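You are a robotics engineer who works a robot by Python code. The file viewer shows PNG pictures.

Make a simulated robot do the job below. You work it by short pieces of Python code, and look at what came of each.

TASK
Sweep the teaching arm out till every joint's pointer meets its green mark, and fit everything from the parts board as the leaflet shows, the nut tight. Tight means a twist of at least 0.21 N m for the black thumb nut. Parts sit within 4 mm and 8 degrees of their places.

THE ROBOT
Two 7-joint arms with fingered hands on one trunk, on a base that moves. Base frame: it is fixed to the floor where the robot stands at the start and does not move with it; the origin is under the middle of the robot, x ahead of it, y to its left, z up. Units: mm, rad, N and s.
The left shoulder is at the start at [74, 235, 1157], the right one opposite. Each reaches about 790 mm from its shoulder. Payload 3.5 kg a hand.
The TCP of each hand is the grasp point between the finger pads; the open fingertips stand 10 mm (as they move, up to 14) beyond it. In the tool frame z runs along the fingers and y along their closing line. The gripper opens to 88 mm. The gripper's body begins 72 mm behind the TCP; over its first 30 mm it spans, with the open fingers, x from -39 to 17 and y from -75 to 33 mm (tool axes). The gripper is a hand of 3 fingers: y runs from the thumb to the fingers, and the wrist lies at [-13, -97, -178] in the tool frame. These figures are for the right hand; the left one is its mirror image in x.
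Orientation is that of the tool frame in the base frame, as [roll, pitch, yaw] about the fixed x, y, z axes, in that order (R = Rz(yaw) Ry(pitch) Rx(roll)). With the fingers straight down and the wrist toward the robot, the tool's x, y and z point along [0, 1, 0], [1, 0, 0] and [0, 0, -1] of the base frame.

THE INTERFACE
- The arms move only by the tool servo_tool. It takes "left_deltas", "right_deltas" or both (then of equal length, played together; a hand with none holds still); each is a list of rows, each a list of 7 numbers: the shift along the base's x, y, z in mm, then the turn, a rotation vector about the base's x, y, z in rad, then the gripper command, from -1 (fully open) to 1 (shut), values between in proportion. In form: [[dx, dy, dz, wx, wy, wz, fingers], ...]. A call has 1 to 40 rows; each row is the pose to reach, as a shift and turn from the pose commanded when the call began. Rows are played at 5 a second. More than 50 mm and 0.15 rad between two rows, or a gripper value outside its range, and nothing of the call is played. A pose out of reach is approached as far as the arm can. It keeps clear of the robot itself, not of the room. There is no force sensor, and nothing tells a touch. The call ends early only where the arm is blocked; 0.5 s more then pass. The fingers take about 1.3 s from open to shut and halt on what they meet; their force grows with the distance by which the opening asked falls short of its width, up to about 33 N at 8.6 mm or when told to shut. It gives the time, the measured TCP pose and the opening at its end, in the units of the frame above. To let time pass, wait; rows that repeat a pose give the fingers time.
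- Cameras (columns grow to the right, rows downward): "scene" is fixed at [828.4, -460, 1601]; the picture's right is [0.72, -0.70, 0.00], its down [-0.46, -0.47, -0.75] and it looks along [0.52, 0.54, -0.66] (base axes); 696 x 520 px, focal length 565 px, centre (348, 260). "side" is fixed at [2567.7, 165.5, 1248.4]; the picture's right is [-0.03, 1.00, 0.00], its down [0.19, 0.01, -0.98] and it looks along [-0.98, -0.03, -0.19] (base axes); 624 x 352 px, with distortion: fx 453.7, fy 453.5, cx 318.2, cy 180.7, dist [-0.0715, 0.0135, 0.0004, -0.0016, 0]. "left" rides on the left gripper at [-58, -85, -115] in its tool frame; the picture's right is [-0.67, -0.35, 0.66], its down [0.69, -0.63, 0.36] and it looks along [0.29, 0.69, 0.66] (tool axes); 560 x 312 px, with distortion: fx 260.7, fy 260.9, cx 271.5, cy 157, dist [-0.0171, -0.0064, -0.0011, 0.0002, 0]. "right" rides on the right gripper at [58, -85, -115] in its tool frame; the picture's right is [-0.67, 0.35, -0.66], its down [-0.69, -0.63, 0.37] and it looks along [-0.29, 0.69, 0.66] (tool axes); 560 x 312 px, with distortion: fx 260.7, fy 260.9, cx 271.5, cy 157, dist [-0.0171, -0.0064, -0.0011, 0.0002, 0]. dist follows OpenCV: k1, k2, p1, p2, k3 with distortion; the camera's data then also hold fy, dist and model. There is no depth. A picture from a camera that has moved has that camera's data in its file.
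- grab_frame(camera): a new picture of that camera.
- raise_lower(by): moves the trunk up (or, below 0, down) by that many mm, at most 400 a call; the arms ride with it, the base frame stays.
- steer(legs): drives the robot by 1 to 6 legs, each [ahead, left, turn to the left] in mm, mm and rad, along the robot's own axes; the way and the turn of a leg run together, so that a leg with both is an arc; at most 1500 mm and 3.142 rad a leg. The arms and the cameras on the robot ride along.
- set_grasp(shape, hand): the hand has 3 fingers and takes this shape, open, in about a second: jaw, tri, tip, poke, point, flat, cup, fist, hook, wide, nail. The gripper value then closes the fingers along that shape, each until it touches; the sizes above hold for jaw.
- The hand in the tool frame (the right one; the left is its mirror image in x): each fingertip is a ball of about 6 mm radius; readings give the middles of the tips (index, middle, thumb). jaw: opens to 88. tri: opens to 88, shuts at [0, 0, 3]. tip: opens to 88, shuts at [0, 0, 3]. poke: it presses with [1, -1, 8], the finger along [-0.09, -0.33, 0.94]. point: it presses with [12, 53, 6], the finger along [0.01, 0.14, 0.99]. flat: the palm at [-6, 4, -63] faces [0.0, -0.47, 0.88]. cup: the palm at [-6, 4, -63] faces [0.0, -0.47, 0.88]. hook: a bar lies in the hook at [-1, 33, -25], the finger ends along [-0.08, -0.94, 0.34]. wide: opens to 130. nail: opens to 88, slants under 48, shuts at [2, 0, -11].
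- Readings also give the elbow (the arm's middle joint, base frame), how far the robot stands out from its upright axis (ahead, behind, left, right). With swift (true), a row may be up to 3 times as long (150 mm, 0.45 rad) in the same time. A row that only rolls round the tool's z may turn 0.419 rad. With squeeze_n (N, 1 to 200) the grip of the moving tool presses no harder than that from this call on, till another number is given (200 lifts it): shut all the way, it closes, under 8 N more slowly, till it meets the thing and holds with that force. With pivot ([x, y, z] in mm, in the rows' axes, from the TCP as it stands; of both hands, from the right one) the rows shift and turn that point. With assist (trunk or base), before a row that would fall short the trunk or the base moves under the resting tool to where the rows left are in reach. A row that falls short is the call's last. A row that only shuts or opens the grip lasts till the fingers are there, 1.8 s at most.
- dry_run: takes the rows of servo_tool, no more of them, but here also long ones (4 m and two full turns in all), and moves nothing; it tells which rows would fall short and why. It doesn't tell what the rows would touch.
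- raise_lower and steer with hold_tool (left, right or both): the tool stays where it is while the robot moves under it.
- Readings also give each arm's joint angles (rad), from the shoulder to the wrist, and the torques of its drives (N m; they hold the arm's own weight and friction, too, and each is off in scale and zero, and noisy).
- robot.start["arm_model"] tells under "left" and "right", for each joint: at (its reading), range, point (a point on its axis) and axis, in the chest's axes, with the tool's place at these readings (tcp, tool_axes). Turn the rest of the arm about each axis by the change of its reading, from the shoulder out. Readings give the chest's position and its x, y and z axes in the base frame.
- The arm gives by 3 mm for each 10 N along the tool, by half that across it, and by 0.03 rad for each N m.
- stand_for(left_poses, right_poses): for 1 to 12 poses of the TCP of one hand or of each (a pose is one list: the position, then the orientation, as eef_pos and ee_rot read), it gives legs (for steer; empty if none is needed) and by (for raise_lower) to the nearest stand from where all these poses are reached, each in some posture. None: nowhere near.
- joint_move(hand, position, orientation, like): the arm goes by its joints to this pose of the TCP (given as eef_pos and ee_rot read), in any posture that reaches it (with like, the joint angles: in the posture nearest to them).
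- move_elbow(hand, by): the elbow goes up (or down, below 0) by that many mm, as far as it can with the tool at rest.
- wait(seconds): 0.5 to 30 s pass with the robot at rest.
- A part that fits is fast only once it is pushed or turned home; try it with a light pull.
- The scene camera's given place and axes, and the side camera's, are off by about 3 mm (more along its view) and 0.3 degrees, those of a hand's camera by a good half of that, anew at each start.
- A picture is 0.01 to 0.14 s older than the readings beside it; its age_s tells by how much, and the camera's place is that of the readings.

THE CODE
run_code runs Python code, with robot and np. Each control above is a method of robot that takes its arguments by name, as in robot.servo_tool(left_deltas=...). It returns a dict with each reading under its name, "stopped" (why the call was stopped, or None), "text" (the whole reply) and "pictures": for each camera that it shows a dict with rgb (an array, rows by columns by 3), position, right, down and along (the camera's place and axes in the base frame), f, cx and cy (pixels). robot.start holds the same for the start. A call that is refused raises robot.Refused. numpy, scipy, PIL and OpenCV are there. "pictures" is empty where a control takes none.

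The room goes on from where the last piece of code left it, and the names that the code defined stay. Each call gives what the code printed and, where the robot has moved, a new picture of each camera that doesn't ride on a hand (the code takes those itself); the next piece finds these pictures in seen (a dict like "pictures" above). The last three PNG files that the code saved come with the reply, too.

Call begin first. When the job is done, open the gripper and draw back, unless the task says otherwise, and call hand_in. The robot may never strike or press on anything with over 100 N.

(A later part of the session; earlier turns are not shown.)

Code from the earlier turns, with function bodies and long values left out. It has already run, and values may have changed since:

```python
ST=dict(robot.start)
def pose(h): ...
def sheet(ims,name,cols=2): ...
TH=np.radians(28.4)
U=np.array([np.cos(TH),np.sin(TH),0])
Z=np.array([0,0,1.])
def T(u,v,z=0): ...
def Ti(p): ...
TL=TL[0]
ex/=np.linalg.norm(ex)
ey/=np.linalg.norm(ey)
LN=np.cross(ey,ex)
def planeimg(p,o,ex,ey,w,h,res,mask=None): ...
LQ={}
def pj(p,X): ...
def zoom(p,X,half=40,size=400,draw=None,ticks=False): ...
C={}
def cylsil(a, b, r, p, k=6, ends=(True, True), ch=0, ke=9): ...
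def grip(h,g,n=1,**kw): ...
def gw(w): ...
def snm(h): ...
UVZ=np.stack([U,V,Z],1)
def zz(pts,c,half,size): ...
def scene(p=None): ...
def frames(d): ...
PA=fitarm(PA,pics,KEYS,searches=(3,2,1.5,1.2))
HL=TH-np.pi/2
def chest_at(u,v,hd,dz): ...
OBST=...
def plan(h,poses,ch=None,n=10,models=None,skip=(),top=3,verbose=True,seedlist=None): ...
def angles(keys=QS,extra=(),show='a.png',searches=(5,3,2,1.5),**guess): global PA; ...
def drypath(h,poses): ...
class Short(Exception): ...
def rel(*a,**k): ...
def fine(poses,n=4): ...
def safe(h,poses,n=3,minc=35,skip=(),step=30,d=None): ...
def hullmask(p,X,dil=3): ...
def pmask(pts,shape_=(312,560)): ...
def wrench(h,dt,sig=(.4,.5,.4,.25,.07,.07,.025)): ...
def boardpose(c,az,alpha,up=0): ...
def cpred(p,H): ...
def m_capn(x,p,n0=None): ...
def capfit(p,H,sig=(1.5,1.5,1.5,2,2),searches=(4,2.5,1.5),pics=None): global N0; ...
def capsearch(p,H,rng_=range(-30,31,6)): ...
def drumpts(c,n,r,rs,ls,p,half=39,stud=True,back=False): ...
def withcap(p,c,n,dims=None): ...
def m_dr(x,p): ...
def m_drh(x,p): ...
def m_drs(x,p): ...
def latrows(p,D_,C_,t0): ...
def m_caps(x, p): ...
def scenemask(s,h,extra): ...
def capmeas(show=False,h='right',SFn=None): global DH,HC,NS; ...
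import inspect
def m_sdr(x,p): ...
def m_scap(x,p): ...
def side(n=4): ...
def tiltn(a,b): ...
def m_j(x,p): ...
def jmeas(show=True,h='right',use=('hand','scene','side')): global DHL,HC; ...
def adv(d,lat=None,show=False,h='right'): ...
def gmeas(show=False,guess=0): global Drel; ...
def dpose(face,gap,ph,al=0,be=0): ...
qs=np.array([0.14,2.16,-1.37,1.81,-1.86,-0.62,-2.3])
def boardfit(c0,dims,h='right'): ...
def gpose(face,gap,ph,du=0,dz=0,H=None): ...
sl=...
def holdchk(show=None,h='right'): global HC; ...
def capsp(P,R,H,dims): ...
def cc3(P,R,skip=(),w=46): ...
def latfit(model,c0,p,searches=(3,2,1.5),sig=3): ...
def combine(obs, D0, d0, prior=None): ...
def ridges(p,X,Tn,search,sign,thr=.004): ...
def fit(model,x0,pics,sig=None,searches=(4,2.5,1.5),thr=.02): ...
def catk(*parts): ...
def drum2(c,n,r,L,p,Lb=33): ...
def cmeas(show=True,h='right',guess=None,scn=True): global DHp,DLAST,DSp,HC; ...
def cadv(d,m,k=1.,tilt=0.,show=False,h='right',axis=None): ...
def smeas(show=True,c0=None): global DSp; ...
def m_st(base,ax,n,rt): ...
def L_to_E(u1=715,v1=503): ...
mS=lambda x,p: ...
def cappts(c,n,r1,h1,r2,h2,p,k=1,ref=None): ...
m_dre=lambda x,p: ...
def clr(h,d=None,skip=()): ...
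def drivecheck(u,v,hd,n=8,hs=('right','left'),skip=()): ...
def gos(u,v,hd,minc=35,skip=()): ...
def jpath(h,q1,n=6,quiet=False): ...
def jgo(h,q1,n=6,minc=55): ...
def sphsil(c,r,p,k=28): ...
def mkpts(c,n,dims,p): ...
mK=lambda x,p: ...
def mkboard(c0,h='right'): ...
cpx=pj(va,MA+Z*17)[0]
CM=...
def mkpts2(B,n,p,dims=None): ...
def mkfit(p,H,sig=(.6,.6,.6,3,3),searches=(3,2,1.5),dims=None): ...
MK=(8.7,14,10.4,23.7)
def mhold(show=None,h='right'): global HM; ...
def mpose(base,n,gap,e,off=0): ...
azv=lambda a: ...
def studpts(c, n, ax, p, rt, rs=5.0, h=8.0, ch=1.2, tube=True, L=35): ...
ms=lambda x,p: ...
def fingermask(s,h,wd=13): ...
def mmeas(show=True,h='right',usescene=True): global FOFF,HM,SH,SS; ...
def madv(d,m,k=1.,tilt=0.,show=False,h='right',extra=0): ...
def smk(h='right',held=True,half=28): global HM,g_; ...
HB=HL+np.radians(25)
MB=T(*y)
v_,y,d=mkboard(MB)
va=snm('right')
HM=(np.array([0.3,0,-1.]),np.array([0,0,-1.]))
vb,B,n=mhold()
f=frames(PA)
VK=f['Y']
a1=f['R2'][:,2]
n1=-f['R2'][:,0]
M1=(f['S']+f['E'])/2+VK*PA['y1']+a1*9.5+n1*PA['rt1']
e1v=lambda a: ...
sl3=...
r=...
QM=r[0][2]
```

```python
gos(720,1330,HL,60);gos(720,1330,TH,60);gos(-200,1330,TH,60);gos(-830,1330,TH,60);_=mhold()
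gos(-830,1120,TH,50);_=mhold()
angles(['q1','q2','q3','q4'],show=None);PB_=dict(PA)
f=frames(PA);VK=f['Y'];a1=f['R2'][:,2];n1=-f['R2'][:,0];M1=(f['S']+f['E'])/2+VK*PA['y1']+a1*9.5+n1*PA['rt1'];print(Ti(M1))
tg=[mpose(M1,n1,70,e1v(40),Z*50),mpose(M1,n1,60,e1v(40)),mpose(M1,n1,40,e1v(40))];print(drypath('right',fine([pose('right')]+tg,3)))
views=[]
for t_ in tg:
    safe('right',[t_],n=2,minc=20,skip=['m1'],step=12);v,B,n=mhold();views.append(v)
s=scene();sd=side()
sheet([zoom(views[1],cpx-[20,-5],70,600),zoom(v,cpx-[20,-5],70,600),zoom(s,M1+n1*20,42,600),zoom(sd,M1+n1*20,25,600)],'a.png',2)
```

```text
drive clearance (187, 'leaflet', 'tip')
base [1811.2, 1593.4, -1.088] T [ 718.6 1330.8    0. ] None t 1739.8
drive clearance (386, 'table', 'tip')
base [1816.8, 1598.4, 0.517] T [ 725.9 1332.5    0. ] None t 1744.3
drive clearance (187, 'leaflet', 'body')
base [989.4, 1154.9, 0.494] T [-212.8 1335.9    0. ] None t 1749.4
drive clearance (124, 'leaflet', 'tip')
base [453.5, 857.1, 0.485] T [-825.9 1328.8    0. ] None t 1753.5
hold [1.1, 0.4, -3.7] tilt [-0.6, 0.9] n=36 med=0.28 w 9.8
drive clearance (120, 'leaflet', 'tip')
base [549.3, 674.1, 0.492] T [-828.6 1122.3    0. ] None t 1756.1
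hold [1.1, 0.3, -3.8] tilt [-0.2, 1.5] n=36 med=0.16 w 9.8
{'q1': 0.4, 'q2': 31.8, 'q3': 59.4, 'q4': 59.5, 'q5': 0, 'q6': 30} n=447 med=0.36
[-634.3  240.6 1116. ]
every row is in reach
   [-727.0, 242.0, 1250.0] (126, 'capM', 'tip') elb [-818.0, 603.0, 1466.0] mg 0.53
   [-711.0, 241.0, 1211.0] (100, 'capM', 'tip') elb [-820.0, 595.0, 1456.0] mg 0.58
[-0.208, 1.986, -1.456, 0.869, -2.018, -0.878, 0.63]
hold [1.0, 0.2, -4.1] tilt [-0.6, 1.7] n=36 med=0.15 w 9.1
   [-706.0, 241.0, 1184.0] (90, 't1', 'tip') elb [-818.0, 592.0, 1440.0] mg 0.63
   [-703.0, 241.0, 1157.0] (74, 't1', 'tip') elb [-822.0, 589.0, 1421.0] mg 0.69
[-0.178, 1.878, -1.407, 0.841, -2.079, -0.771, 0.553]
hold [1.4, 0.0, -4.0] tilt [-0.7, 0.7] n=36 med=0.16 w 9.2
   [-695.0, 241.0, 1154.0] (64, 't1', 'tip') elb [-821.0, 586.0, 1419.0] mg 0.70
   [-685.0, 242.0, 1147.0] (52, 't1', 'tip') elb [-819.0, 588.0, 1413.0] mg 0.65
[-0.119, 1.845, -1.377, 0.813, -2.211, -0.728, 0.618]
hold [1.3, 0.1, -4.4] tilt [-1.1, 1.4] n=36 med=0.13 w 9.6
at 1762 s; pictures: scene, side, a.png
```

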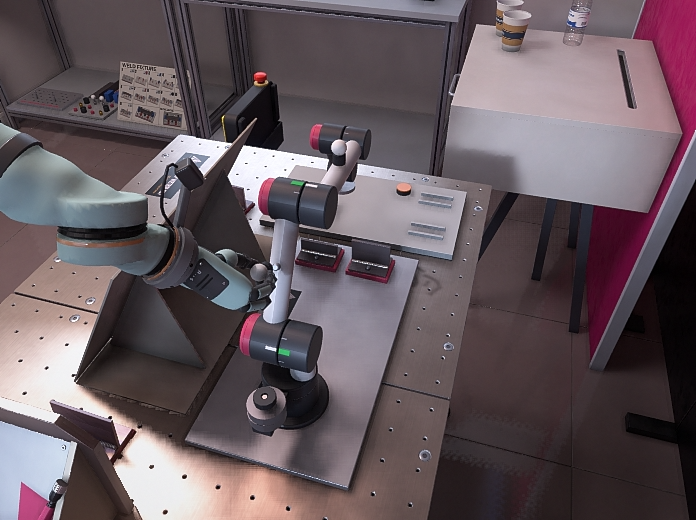

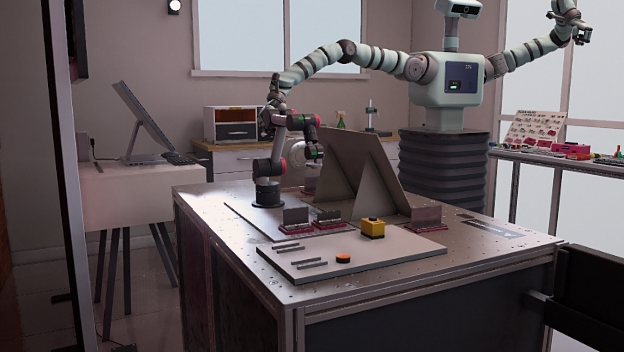

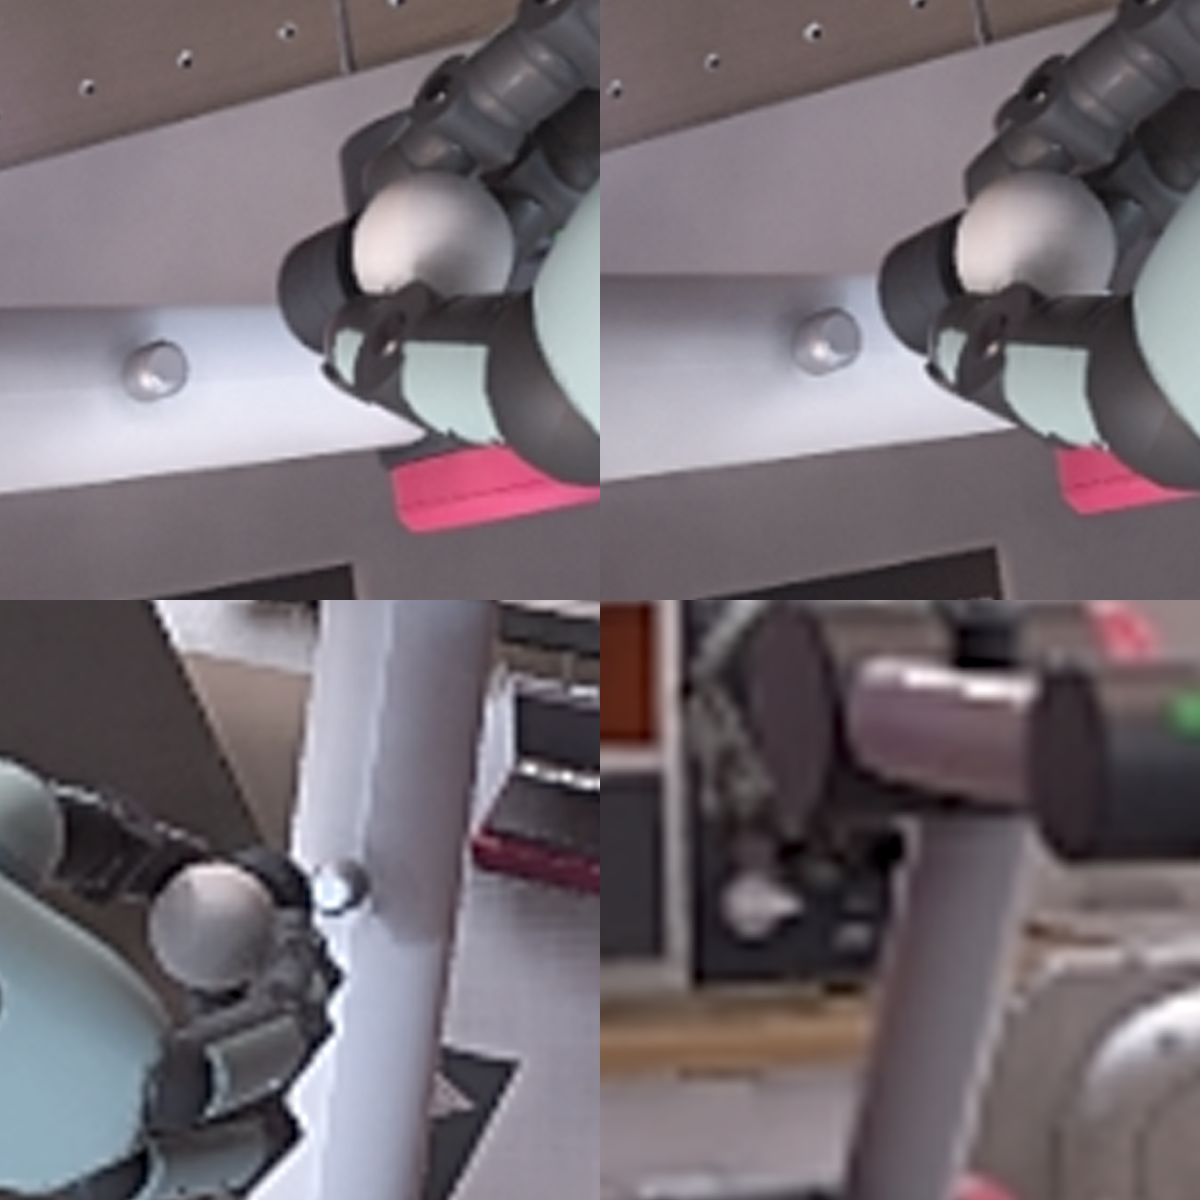

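```python
pv=dict(views[-1]);pv['mask']=CM|hullmask(pv,np.r_[mkpts2(*cpred(pv,HM),pv)[0]],3)
ms=lambda x,p:studpts(T(*x[:3]),n1,a1,p,x[3],4.9,8,1.5)
xh=fit(ms,np.r_[Ti(M1),16.3],[pv],sig=[2,2,2,.3],searches=(5,3,2,1.5));print(xh,fit.info)
s['mask']=pmask(zz([(0,150),(130,210),(200,240),(285,240),(315,310),(350,380),(310,560),(250,600),(0,600)],pj(s,M1+n1*20)[0],42,600),(520,696))
def stud_s(c,p):  # seen nearly end-on: outline of the stud and the tube
    return studpts(c,n1,a1,p,16.2,4.9,8,1.5,L=45)
SS,i_=latfit(stud_s,M1,s,searches=(3,2,1.5,1.2),sig=2);print(Ti(SS),i_)
SB=dict(n=n1,ax=a1,rt=float(xh[3]));SH=T(*xh[:3])
sheet([zoom(pv,M1,45,800,ms(xh,pv)[0]),zoom(s,M1,22,800,stud_s(SS,s)[0])],'b.png',2)
tq0=np.array(ST['right_joint torques']);SS0=SS.copy();m=mmeas()
```

```text
[-637.1  241.2 1116.3   15.9] n=57 med=0.17
[-634.6  240.3 1115.5] n=46 med=0.22
gap 37.03 off(ax,lat) [3.06, 0.18] n [-0.9, 0.3] | handonly [2.9, 0.2, 37.0] res [0.5, -0.6, -0.9, 0.6, -0.0] HM [1.4, 0.1, -4.4] n=36 med=0.13 n=56 med=0.17 n=21 med=0.18 n=44 med=0.13 w 9.6 SS [-634.6  240.2 1115.5] F [0.0, 0.0, 0.0]
at 1762 s; pictures: b.png, a.png
```

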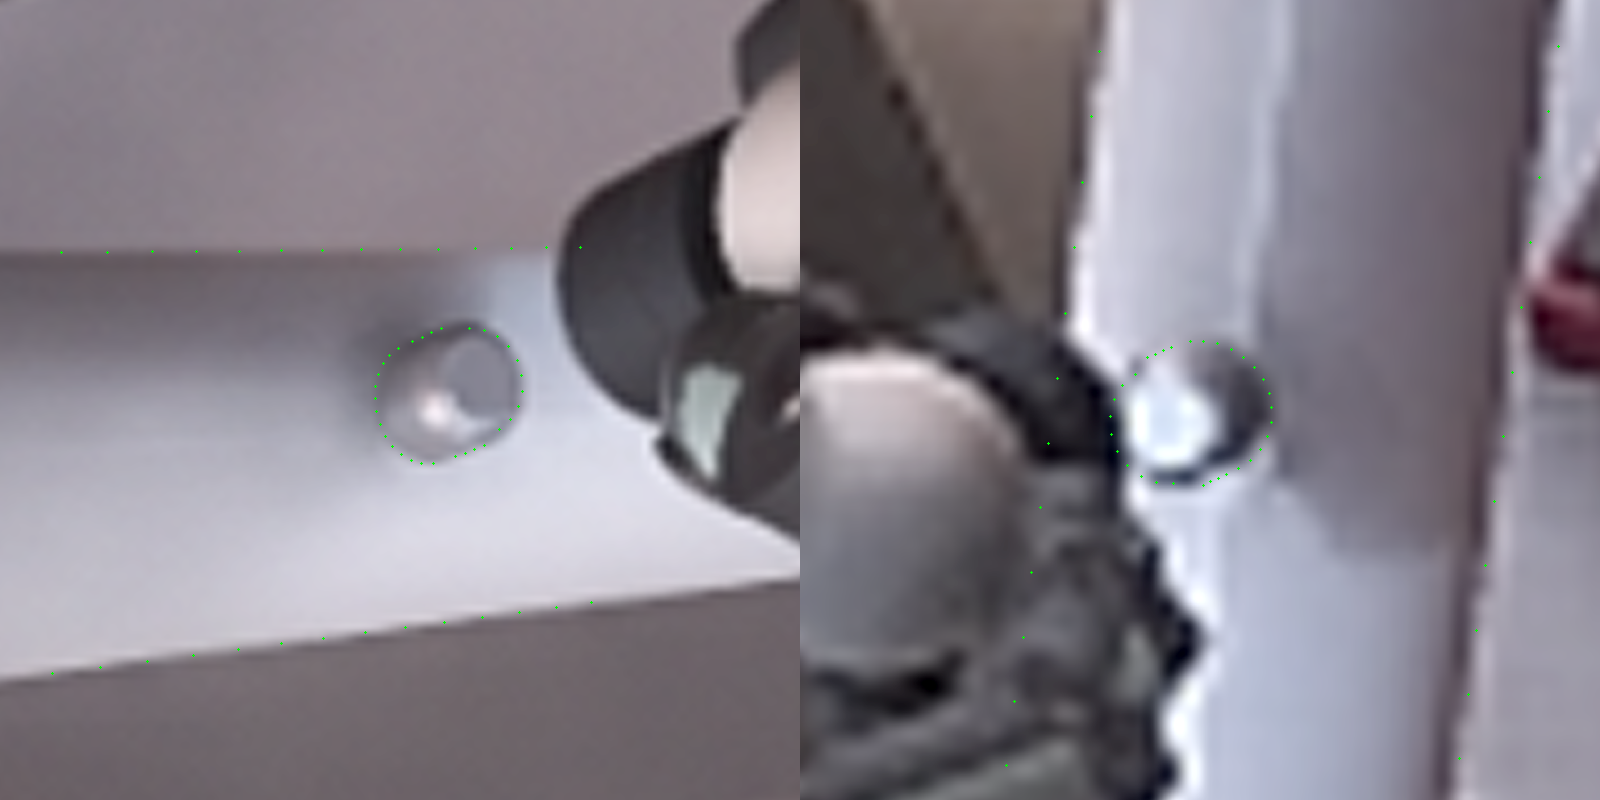

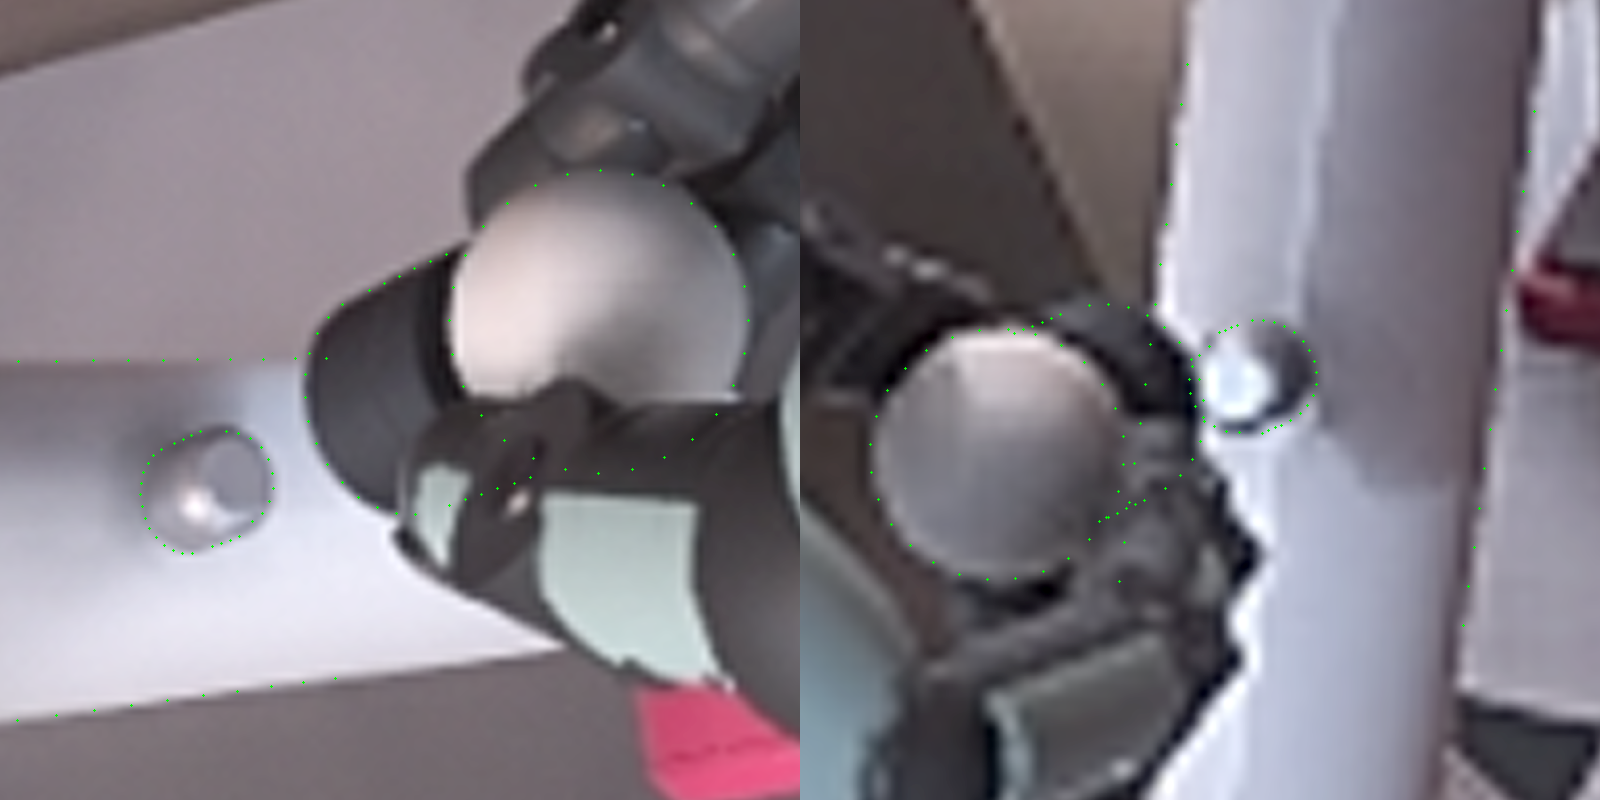

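```python
exec(inspect.getsource(mmeas).replace("Ds,i4=latfit(sm,SS,s2,searches=(2,1.5,1.2),sig=.7);SS=Ds","Ds=SS;i4=''"))
m=madv(12,m,1,.8);m=madv(7,m,.8,.5);m=madv(m['gap']-13,m,.7,0,True)
```

```text
gap 23.81 off(ax,lat) [-1.32, -0.21] n [-0.3, 0.2] | handonly [0.1, 0.2, 25.6] res [-0.2, 0.5, 0.5, -0.6, 1.1] HM [1.3, 0.1, -4.4] n=36 med=0.11 n=51 med=0.22 n=20 med=0.21  w 9.6 SS [-634.6  240.2 1115.5] F [0.1, 0.6, 0.8]
gap 17.32 off(ax,lat) [-0.04, 0.16] n [-0.4, 0.1] | handonly [1.3, 0.5, 18.9] res [-0.4, 0.6, 0.8, -0.8, 1.1] HM [1.0, -0.1, -4.5] n=35 med=0.17 n=40 med=0.21 n=21 med=0.17  w 9.5 SS [-634.6  240.2 1115.5] F [0.9, -0.3, 0.5]
gap 13.85 off(ax,lat) [0.04, -0.85] n [0.2, 1.3] | handonly [1.7, -0.4, 15.9] res [0.0, 0.3, 0.1, -0.4, 1.3] HM [1.2, -0.4, -4.6] n=36 med=0.14 n=34 med=0.18 n=21 med=0.17  w 8.0 SS [-634.6  240.2 1115.5] F [1.8, -1.5, -0.6]
at 1766 s; pictures: scene, side, a.png
```

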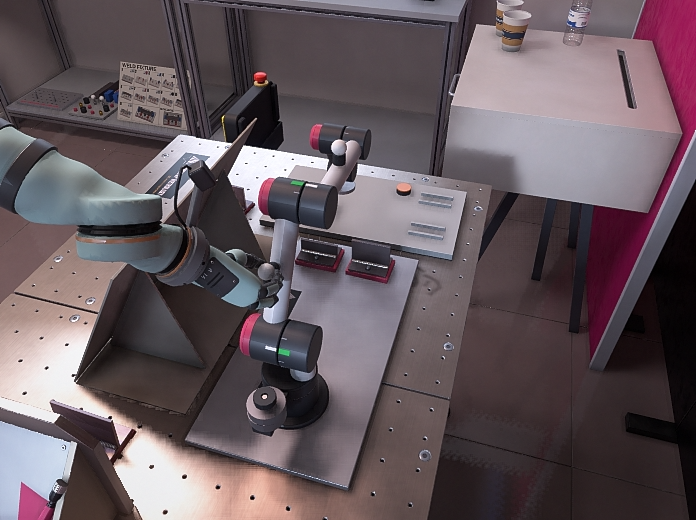

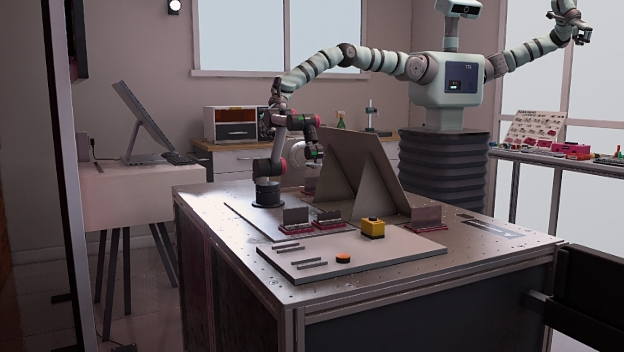

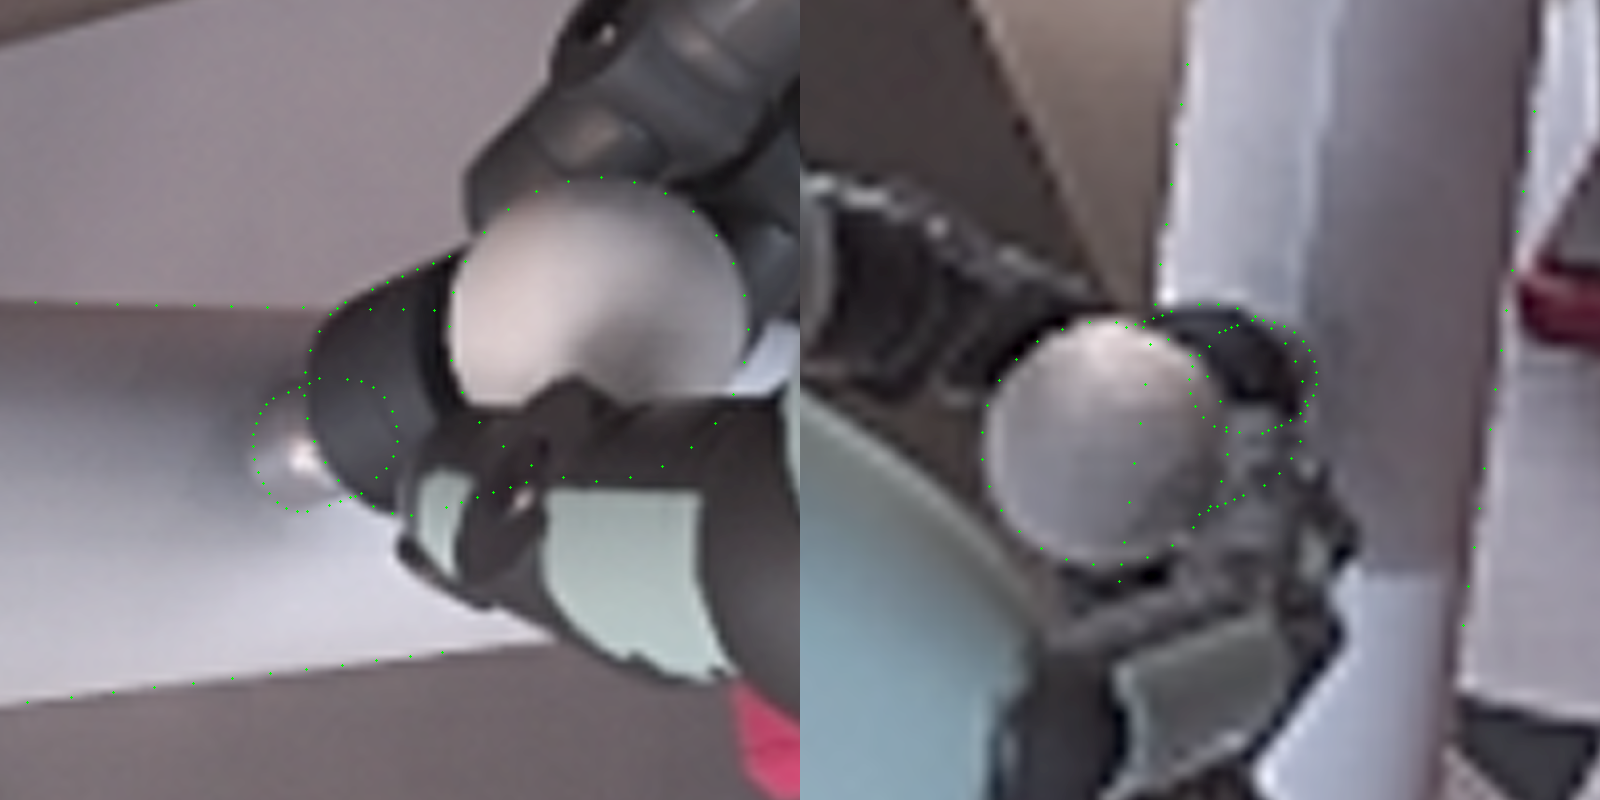

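```python
m=madv(2.5,m,.8,.5,True)
g_=m['gap'];n_=m['n']
def smk2(h='right',held=True,half=28):
    global g_,HM,n_
    n0,ax=SB['n'],SB['ax'];lt=np.cross(n0,ax);n=n0;lat=np.nan
    if held:
        p=snm(h);p['mask']=CM;B,n,HM=mkfit(p,HM,sig=(.3,.3,.3,3,3),searches=(2,1.5,1.2));C_=B-n*MK[3]
        q=dict(p);q['mask']=CM|hullmask(p,np.r_[mkpts2(B,n,p)[0]],2);c0=C_-n0*(g_+2+SB['rt'])
        y=fit(lambda y,p:cylsil(c0+lt*y[0]+n0*y[1]-ax*10,c0+lt*y[0]+n0*y[1]+ax*50,SB['rt'],p,k=20,ends=(False,False)),[0,0],[q],sig=[2,.3],searches=(3,2,1.5));lat=-y[0]
    s=scene();s['mask']=fingermask(s,h);mc_=lambda y,p:mkpts(SS+n0*y[0]+ax*y[1]+lt*y[2],n,MK,p)
    y=fit(mc_,[g_,0,0],[s],sig=[3,1,.01],searches=(2.5,2,1.5,1.2));g_=y[0]
    F_=wrench(h,np.array(ST[h+'_joint torques'])-tq0)[0]@UVZ.T
    print('gap %.2f ax %.2f'%tuple(y[:2]),'hand lat %.2f'%lat,fit.info,'tilt',np.degrees([n@ax,n@lt]).round(1).tolist(),'HM',HM[0].round(1).tolist(),'tcp n %.1f'%((pose(h)[0]-SS)@n0),'F',np.round([F_@ax,F_@lt,F_@n0],1).tolist(),'w',ST[h+'_grip_width'])
    return zoom(s,SS+n0*15,half,480,mc_(y,s)[0]),F_@n0
ims=[];tq0=np.array(ST['right_joint torques']);im,F_=smk2()
rel('right',-n1*2.5-m['off']*.6,tf=False,n=3,quiet=True);g_-=2.5;im,F_=smk2();ims.append(im)
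for d in (2,2):
    rel('right',-n1*d,tf=False,n=3,quiet=True);g_-=d*.7;im,F_=smk2();ims.append(im)
    if F_<-3: break
sheet(ims,'b.png',3)
```

```text
gap 10.93 off(ax,lat) [0.11, 0.25] n [0.4, 0.7] | handonly [1.3, 0.6, 12.5] res [0.1, 0.1, -0.1, -0.2, 1.0] HM [1.2, -0.4, -4.8] n=36 med=0.13 n=29 med=0.17 n=22 med=0.17  w 8.0 SS [-634.6  240.2 1115.5] F [1.8, -1.2, -0.3]
gap 11.29 ax 0.09 hand lat 0.72 n=22 med=0.15 tilt [0.5, 0.8] HM [1.2, -0.5, -4.8] tcp n 34.6 F [0.0, 0.0, 0.0] w 8.0
gap 9.70 ax -0.15 hand lat 0.88 n=18 med=0.19 tilt [0.5, 0.8] HM [1.3, -0.5, -4.8] tcp n 31.3 F [-0.4, -0.7, -0.7] w 8.0
gap 7.07 ax -0.09 hand lat 0.76 n=20 med=0.21 tilt [0.4, -0.8] HM [2.0, -0.0, -5.0] tcp n 29.1 F [-0.3, 0.5, 0.6] w 7.9
gap 4.89 ax 0.50 hand lat 0.54 n=17 med=0.20 tilt [0.6, -1.7] HM [2.1, -0.2, -4.9] tcp n 27.4 F [-0.0, 0.7, -0.4] w 7.3
at 1769 s; pictures: scene, side, a.png, b.png
```

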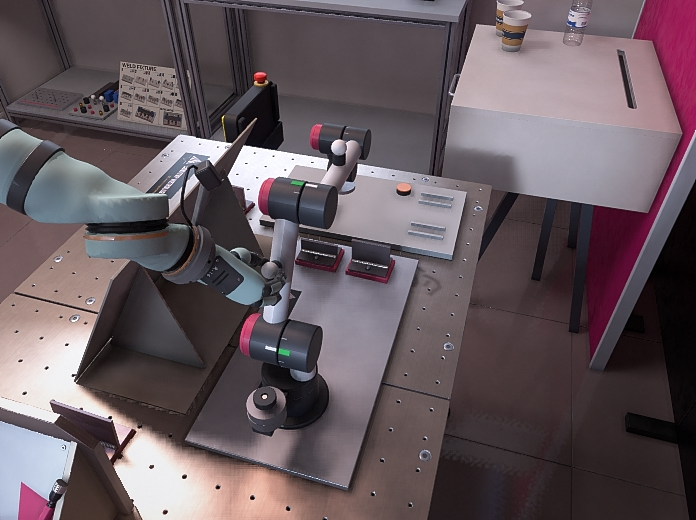

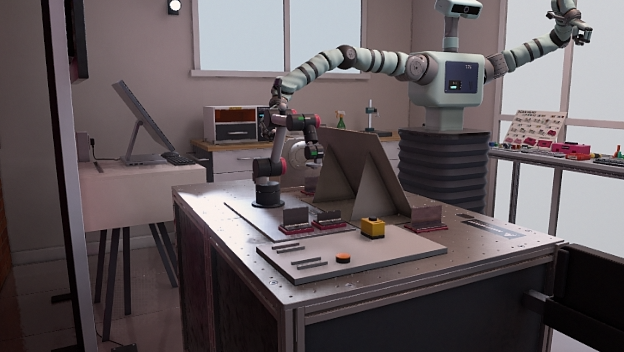

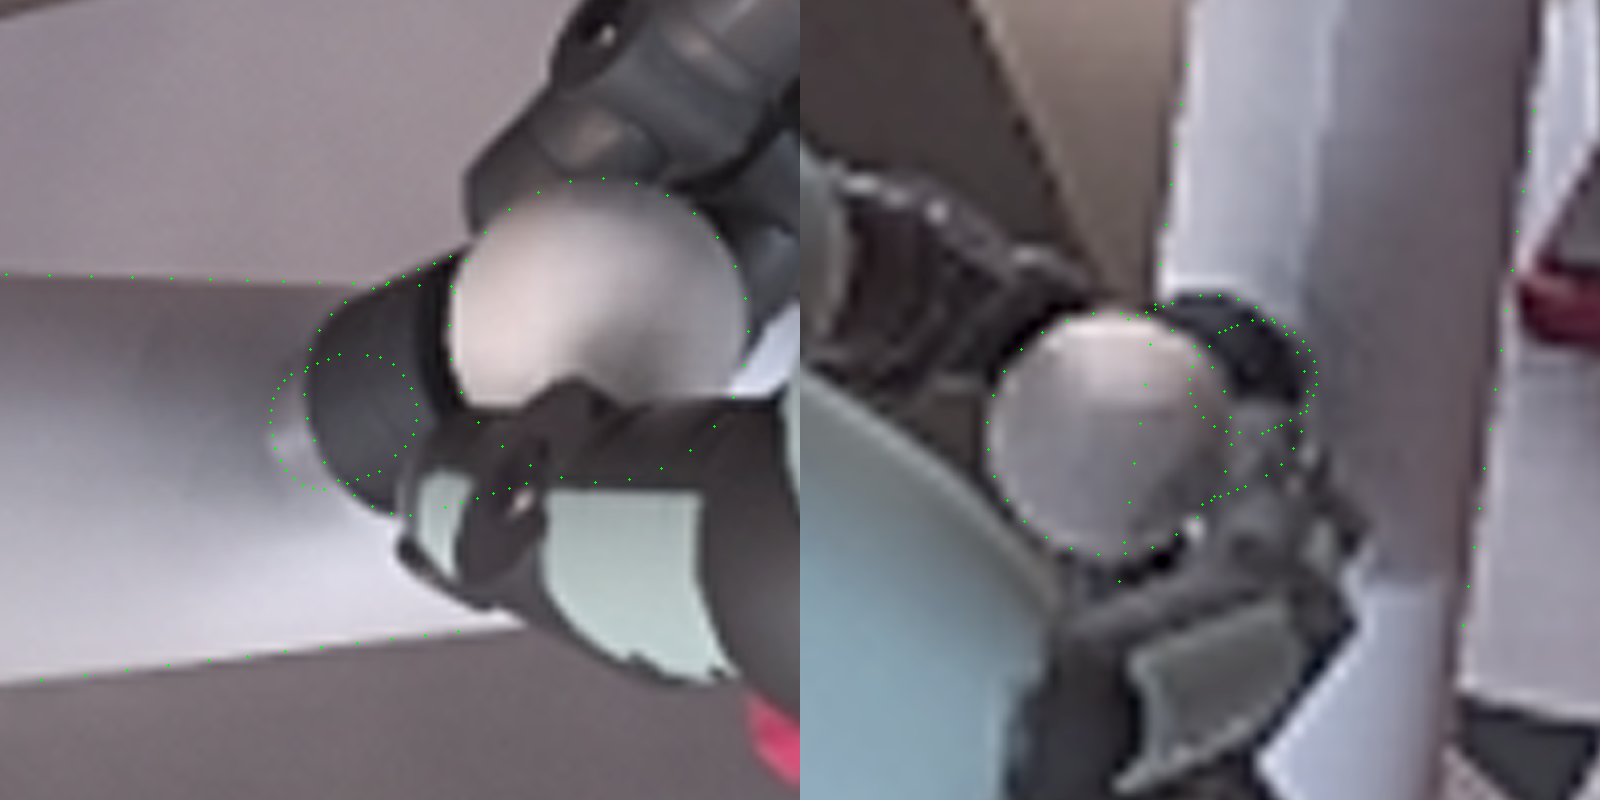

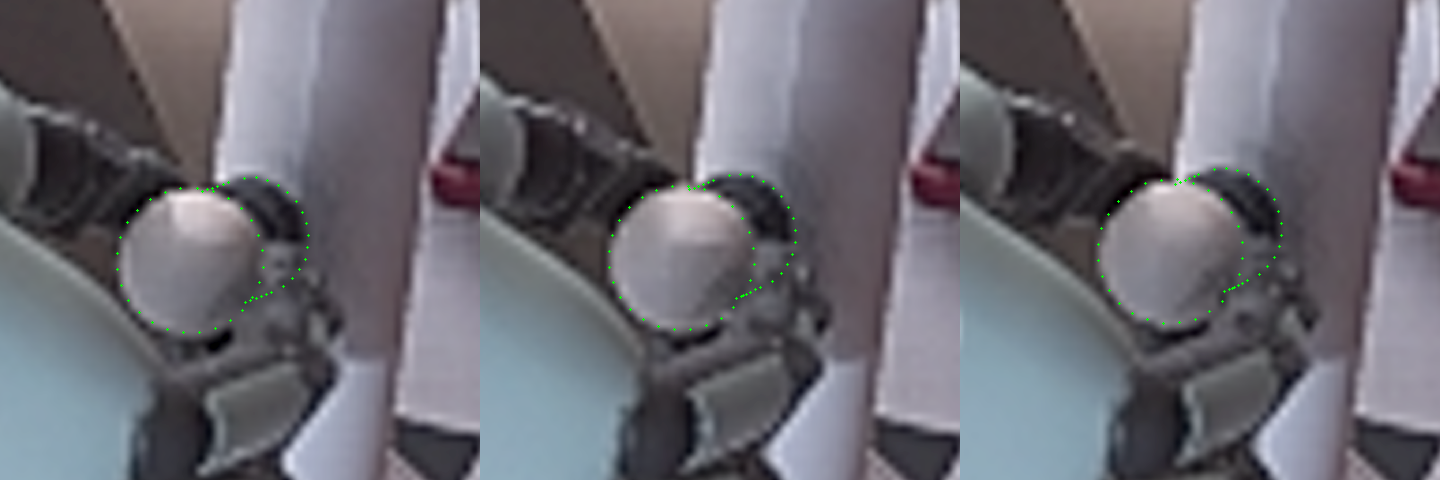

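```python
ims=[];tot=0
for d in (2,1.5,1.5,1,1,1,1,1):
    rel('right',-n1*d,tf=False,n=3,quiet=True);tot+=d;g_=max(g_-d*.7,0);im,F_=smk2();ims.append(im)
    if F_<-6.5: break
print(tot);sheet(ims[-3:]+[zoom(snm('right'),cpx,50,480)],'b.png',4)
```

```text
gap 3.38 ax 0.51 hand lat 0.95 n=20 med=0.12 tilt [-0.3, 0.3] HM [1.5, -0.4, -4.9] tcp n 25.2 F [0.5, 2.1, -0.6] w 6.8
gap 2.37 ax 0.31 hand lat 0.87 n=21 med=0.20 tilt [-0.1, 0.3] HM [1.5, -0.5, -4.9] tcp n 23.5 F [-0.3, 1.4, 0.4] w 6.8
gap -0.29 ax 0.30 hand lat 0.70 n=18 med=0.26 tilt [0.4, 0.0] HM [1.5, -0.6, -4.9] tcp n 21.5 F [0.3, 0.7, -0.7] w 6.8
gap -0.45 ax 0.21 hand lat 0.76 n=18 med=0.28 tilt [0.1, -0.3] HM [1.5, -0.5, -5.0] tcp n 22.6 F [0.1, -0.4, -1.6] w 6.8
gap -0.92 ax 0.14 hand lat 0.27 n=17 med=0.19 tilt [-0.4, 1.6] HM [1.4, -0.6, -5.0] tcp n 22.4 F [-0.8, 0.2, -5.0] w 6.8
gap -0.96 ax 0.16 hand lat 0.31 n=17 med=0.18 tilt [-0.6, 1.6] HM [1.4, -0.5, -5.2] tcp n 22.3 F [0.7, 2.3, -5.7] w 6.8
gap -1.33 ax -0.04 hand lat 0.27 n=21 med=0.19 tilt [-0.8, 1.5] HM [1.4, -0.6, -5.2] tcp n 20.8 F [-1.9, 1.5, -6.6] w 6.8
9.0
at 1775 s; pictures: scene, side, b.png
```

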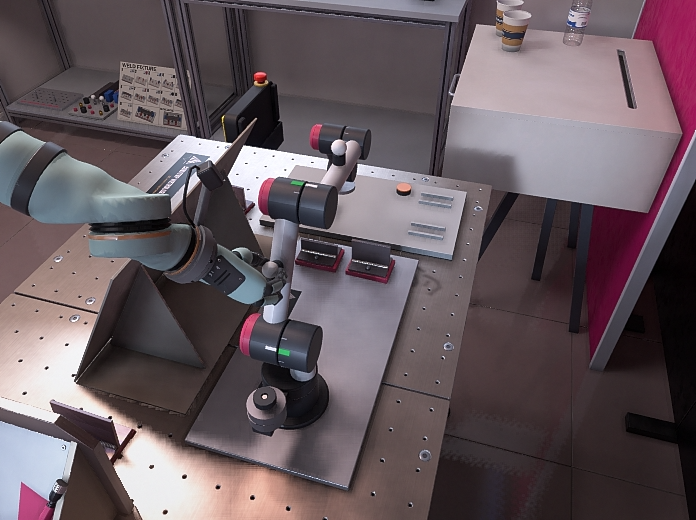

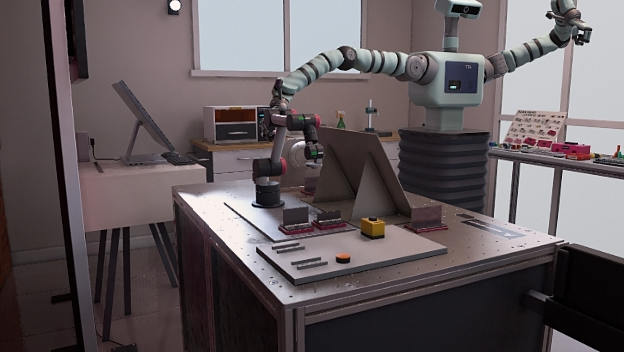

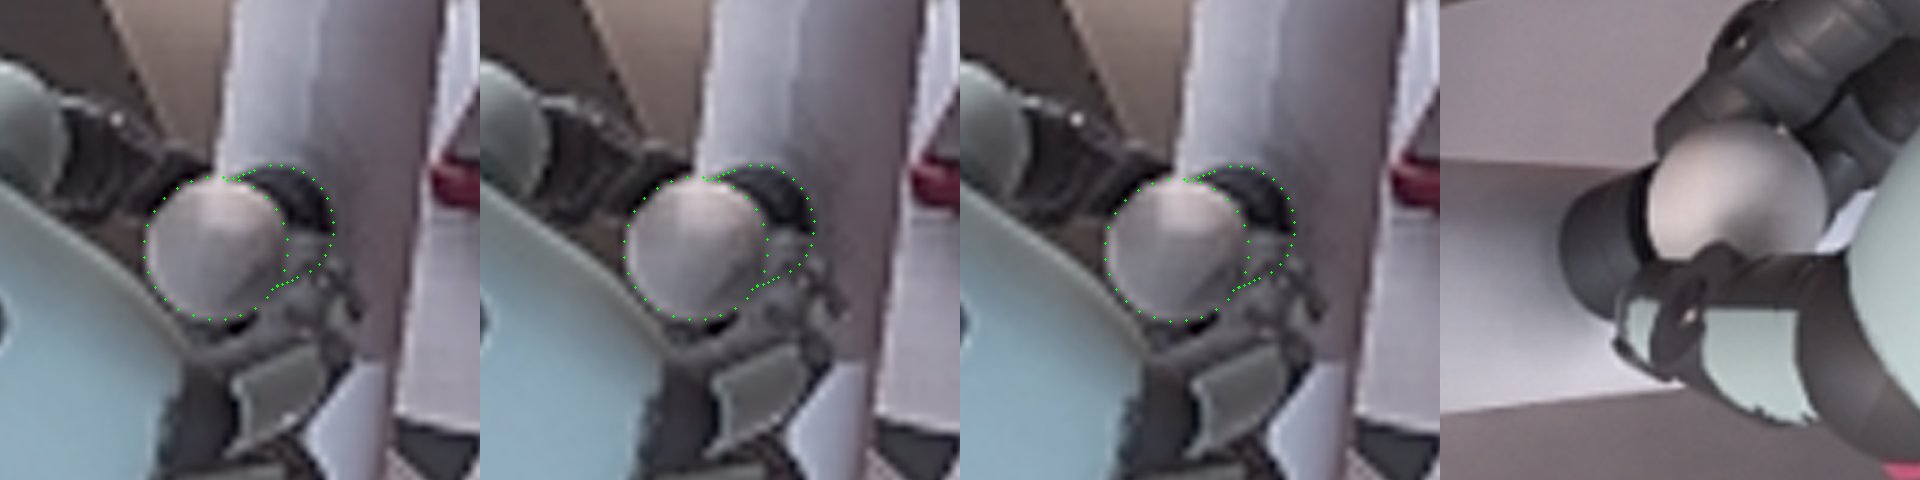

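```python
rel('right',-n1*.7,tf=False,n=2,quiet=True);im,F_=smk2()
rel('right',n1*4,tf=False,n=3,quiet=True);im,F_=smk2()
grip('right',gw(28),n=4,squeeze_n=200);im,F_=smk2(held=False);ims=[im,zoom(snm('right'),cpx,50,480)]
grip('right',1,n=10,squeeze_n=1.2);tq0=np.array(ST['right_joint torques']);im,F_=smk2(held=False);tot=0
for k in range(3):
    rel('right',n1*1.2,tf=False,n=3,quiet=True);tot+=1.2;im,F_=smk2(held=False)
    if F_>2.5: break
ims+=[im,zoom(snm('right'),cpx,50,480)];sheet(ims,'a.png',4);print(tot)
```

```text
gap -1.08 ax 0.08 hand lat 0.14 n=16 med=0.16 tilt [-0.6, 1.5] HM [1.5, -0.6, -5.3] tcp n 20.8 F [-2.0, 1.7, -7.0] w 7.2
gap -1.00 ax 0.12 hand lat 0.09 n=18 med=0.18 tilt [-0.1, 1.9] HM [1.5, -0.4, -5.4] tcp n 21.0 F [-0.0, -0.0, -1.1] w 8.3
gap 0.27 ax 0.20 hand lat nan n=54 med=0.14 tilt [-0.0, -0.0] HM [1.5, -0.4, -5.4] tcp n 20.8 F [-0.1, -0.0, -0.8] w 26.2
gap 0.21 ax 0.23 hand lat nan n=22 med=0.14 tilt [-0.0, -0.0] HM [1.5, -0.4, -5.4] tcp n 22.1 F [0.0, 0.0, 0.0] w 6.4
gap 0.07 ax 0.22 hand lat nan n=18 med=0.09 tilt [-0.0, -0.0] HM [1.5, -0.4, -5.4] tcp n 22.3 F [-0.3, -0.4, 1.7] w 6.4
gap 0.20 ax 0.20 hand lat nan n=20 med=0.10 tilt [-0.0, -0.0] HM [1.5, -0.4, -5.4] tcp n 22.8 F [0.6, 0.5, 4.7] w 6.4
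2.4
at 1783 s; pictures: scene, side, a.png
```

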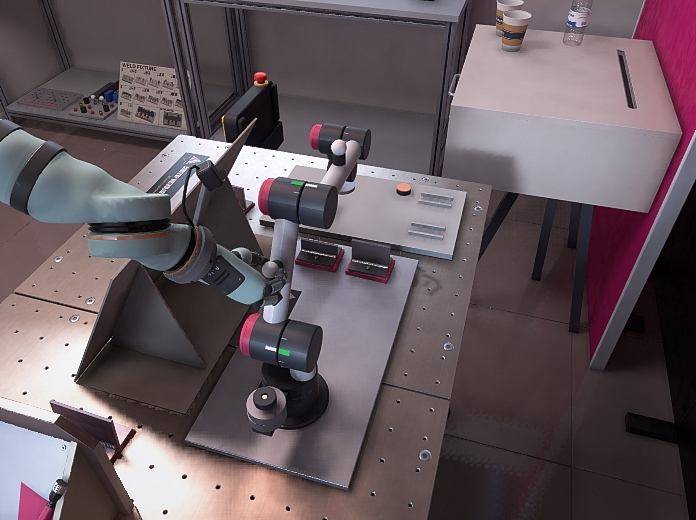

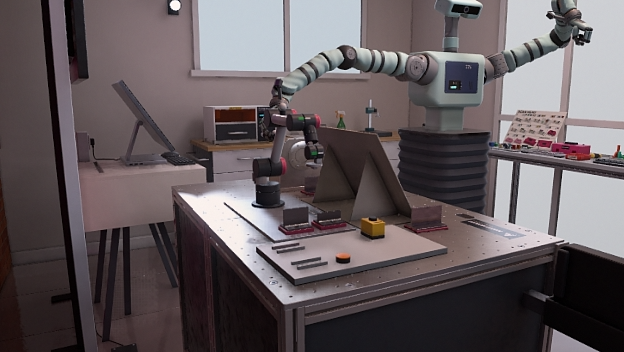

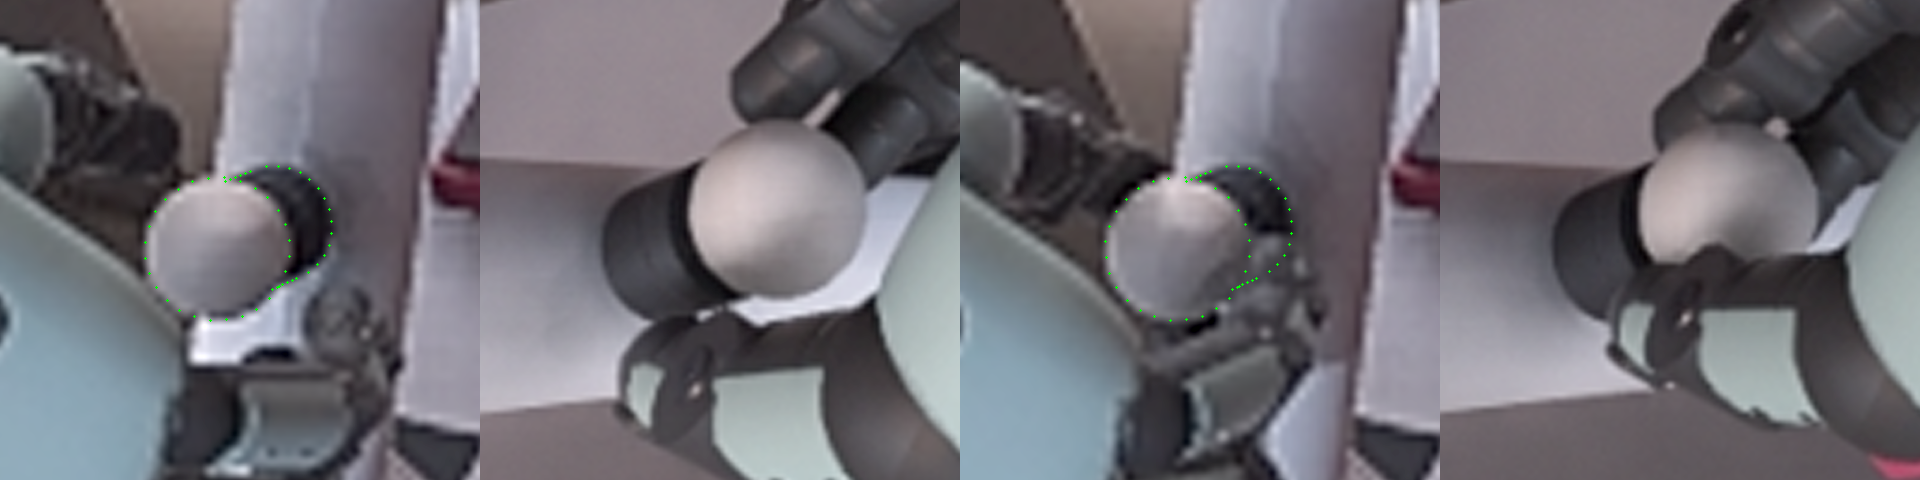

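```python
rel('right',-n1*2,tf=False,n=2,quiet=True)
grip('right',gw(38),n=4,squeeze_n=200)
rel('right',n1*35,tf=False,n=6);im,F_=smk2(held=False)
OBST['mk1']=(tuple(Ti(SS+n1*17)),(18,11,15))
rel('right',n1*25+Z*20,tf=False,n=4);rel('right',(-10,0,90),n=5);print(clr('right',PA))
print(Ti(TL),ex@UVZ,ey@UVZ,LN@UVZ,len(C))
cand=[]
for i,p in C.items():
    for nm,(a,b) in (('br',(370,240)),('br2',(290,240))):
        X=TL+ex*a+ey*b;d=X-p['position'];uv=pj(p,X)[0]
        if d@p['along']>0 and 20<uv[0]<540 and 20<uv[1]<292 and -(d@LN)/np.linalg.norm(d)>.5 and not ('mask' in p and p['mask'][int(uv[1]),int(uv[0])]): cand.append((round(np.linalg.norm(d)),nm,i,uv.round().tolist()))
print(sorted(cand)[:16])
```

```text
right T [-684.5  242.9 1143.8] rpy [-2.366, -0.683, -0.488] w 37.8 stop None
gap 0.39 ax 0.18 hand lat nan n=53 med=0.14 tilt [-0.0, -0.0] HM [1.5, -0.4, -5.4] tcp n 57.3 F [-0.4, 0.8, 3.1] w 37.8
right T [-704.3  242.3 1178.2] rpy [-2.365, -0.684, -0.489] w 37.8 stop None
right T [-715.1  241.6 1267.1] rpy [-2.366, -0.683, -0.49] w 37.8 stop None
(119, 'mk1', 'tip')
[-323.6  406.6 1143.3] [-1. -0. -0.] [-0.   0.5 -0.9] [-0.   0.9  0.5] 429
[(493, 'br2', 306, [394.0, 96.0]), (497, 'br', 306, [374.0, 52.0]), (555, 'br', 55, [320.0, 223.0]), (566, 'br2', 55, [305.0, 260.0]), (652, 'br', 53, [316.0, 106.0]), (660, 'br2', 53, [293.0, 129.0]), (1009, 'br2', 104, [172.0, 259.0])]
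at 1791 s; pictures: scene, side
```

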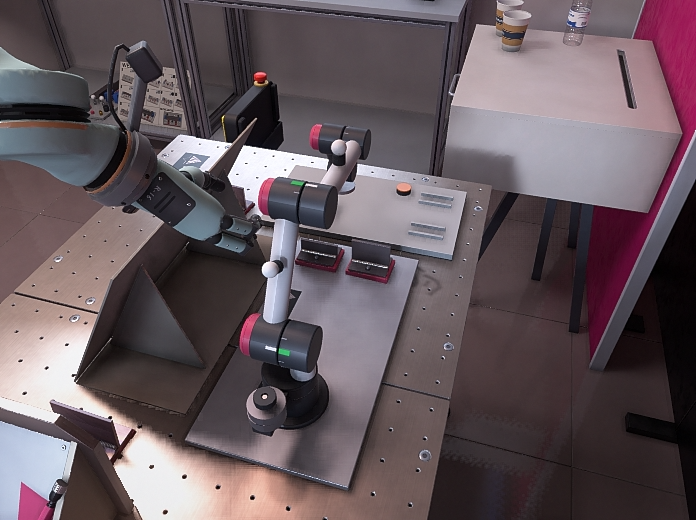

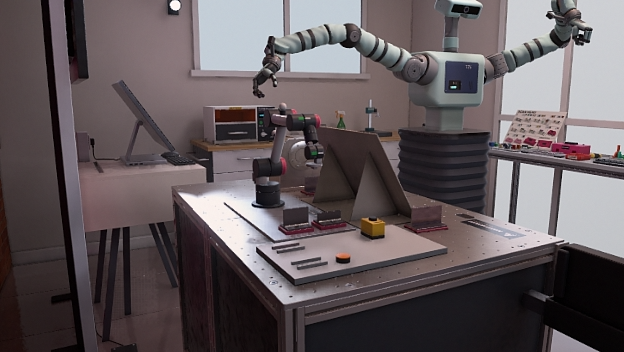

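```python
import os,glob
print(sorted(glob.glob('*.png')))
pics=[]
def walk(o,name,d=0):
    if isinstance(o,dict):
        if 'rgb' in o and 'position' in o: pics.append((name,o));return
        if d<2:
            for k,v in list(o.items())[:600]: walk(v,name+'[%r]'%(k,),d+1)
    elif isinstance(o,(list,tuple)) and d<2 and len(o)<600:
        for k,v in enumerate(o): walk(v,name+'[%d]'%k,d+1)
for k,v in list(globals().items()):
    if k not in ('pics',) and not k.startswith('__'): walk(v,k)
cand=[]
for nm,p in pics:
    p=dict(p);p['position']=np.array(p['position'],float)
    for a,b in ((40,250),(120,250),(210,250),(300,250),(380,250)):
        X=TL+ex*a+ey*b;d=X-p['position']
        try: uv=pj(p,X)[0]
        except Exception as e: continue
        if d@np.array(p['along'])>0 and 20<uv[0]<540 and 20<uv[1]<292 and -(d@LN)/np.linalg.norm(d)>.5 and np.linalg.norm(d)<330: cand.append((a,round(np.linalg.norm(d)),nm,uv.round().tolist()))
for c in sorted(cand)[:60]: print(c)
```

```text
['a.png', 'b.png', 'c.png', 'l.png', 'r.png', 's0.png']
(40, 176, 'LQ[(55, 245)]', [133.0, 125.0])
(40, 198, 'LQ[(50, 160)]', [26.0, 247.0])
(120, 187, 'LQ[(170, 245)]', [82.0, 78.0])
(120, 188, 'LQ[(55, 245)]', [229.0, 206.0])
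(120, 201, 'LQ[(125, 160)]', [39.0, 247.0])
(120, 206, 'LQ[(170, 235)]', [82.0, 97.0])
(210, 181, 'LQ[(290, 250)]', [132.0, 115.0])
(210, 185, 'LQ[(170, 245)]', [200.0, 180.0])
(210, 205, 'LQ[(170, 235)]', [189.0, 188.0])
(210, 215, 'LP[4]', [21.0, 291.0])
(210, 235, 'LQ[(55, 245)]', [307.0, 271.0])
(300, 194, 'LQ[(290, 250)]', [236.0, 205.0])
(300, 210, 'LP[3]', [23.0, 213.0])
(300, 222, 'LQ[(170, 245)]', [285.0, 252.0])
(300, 240, 'LQ[(170, 235)]', [268.0, 253.0])
(380, 217, 'LP[1]', [119.0, 286.0])
(380, 217, 'LP[2]', [125.0, 283.0])
(380, 217, 'LP[3]', [136.0, 283.0])
(380, 235, 'LQ[(290, 250)]', [304.0, 263.0])
at 1791 s; pictures: none, as the robot has not moved
```

```python
ims=[]
for key,(a,b) in (((55,245),(0,195)),((170,245),(100,195)),((290,250),(210,195))):
    ims.append(planeimg(LQ[key],TL+ex*a+ey*b,ex,ey,130,105,.2))
sheet(ims,'a.png',3)
sheet([planeimg(LQ[(55,245)],TL+ey*195,ex,ey,110,105,.11)],'b.png',1)
sheet([planeimg(C[306],TL,ex,ey,420,300,.4)],'c.png',1)
```

```text
at 1791 s; pictures: a.png, b.png, c.png
```

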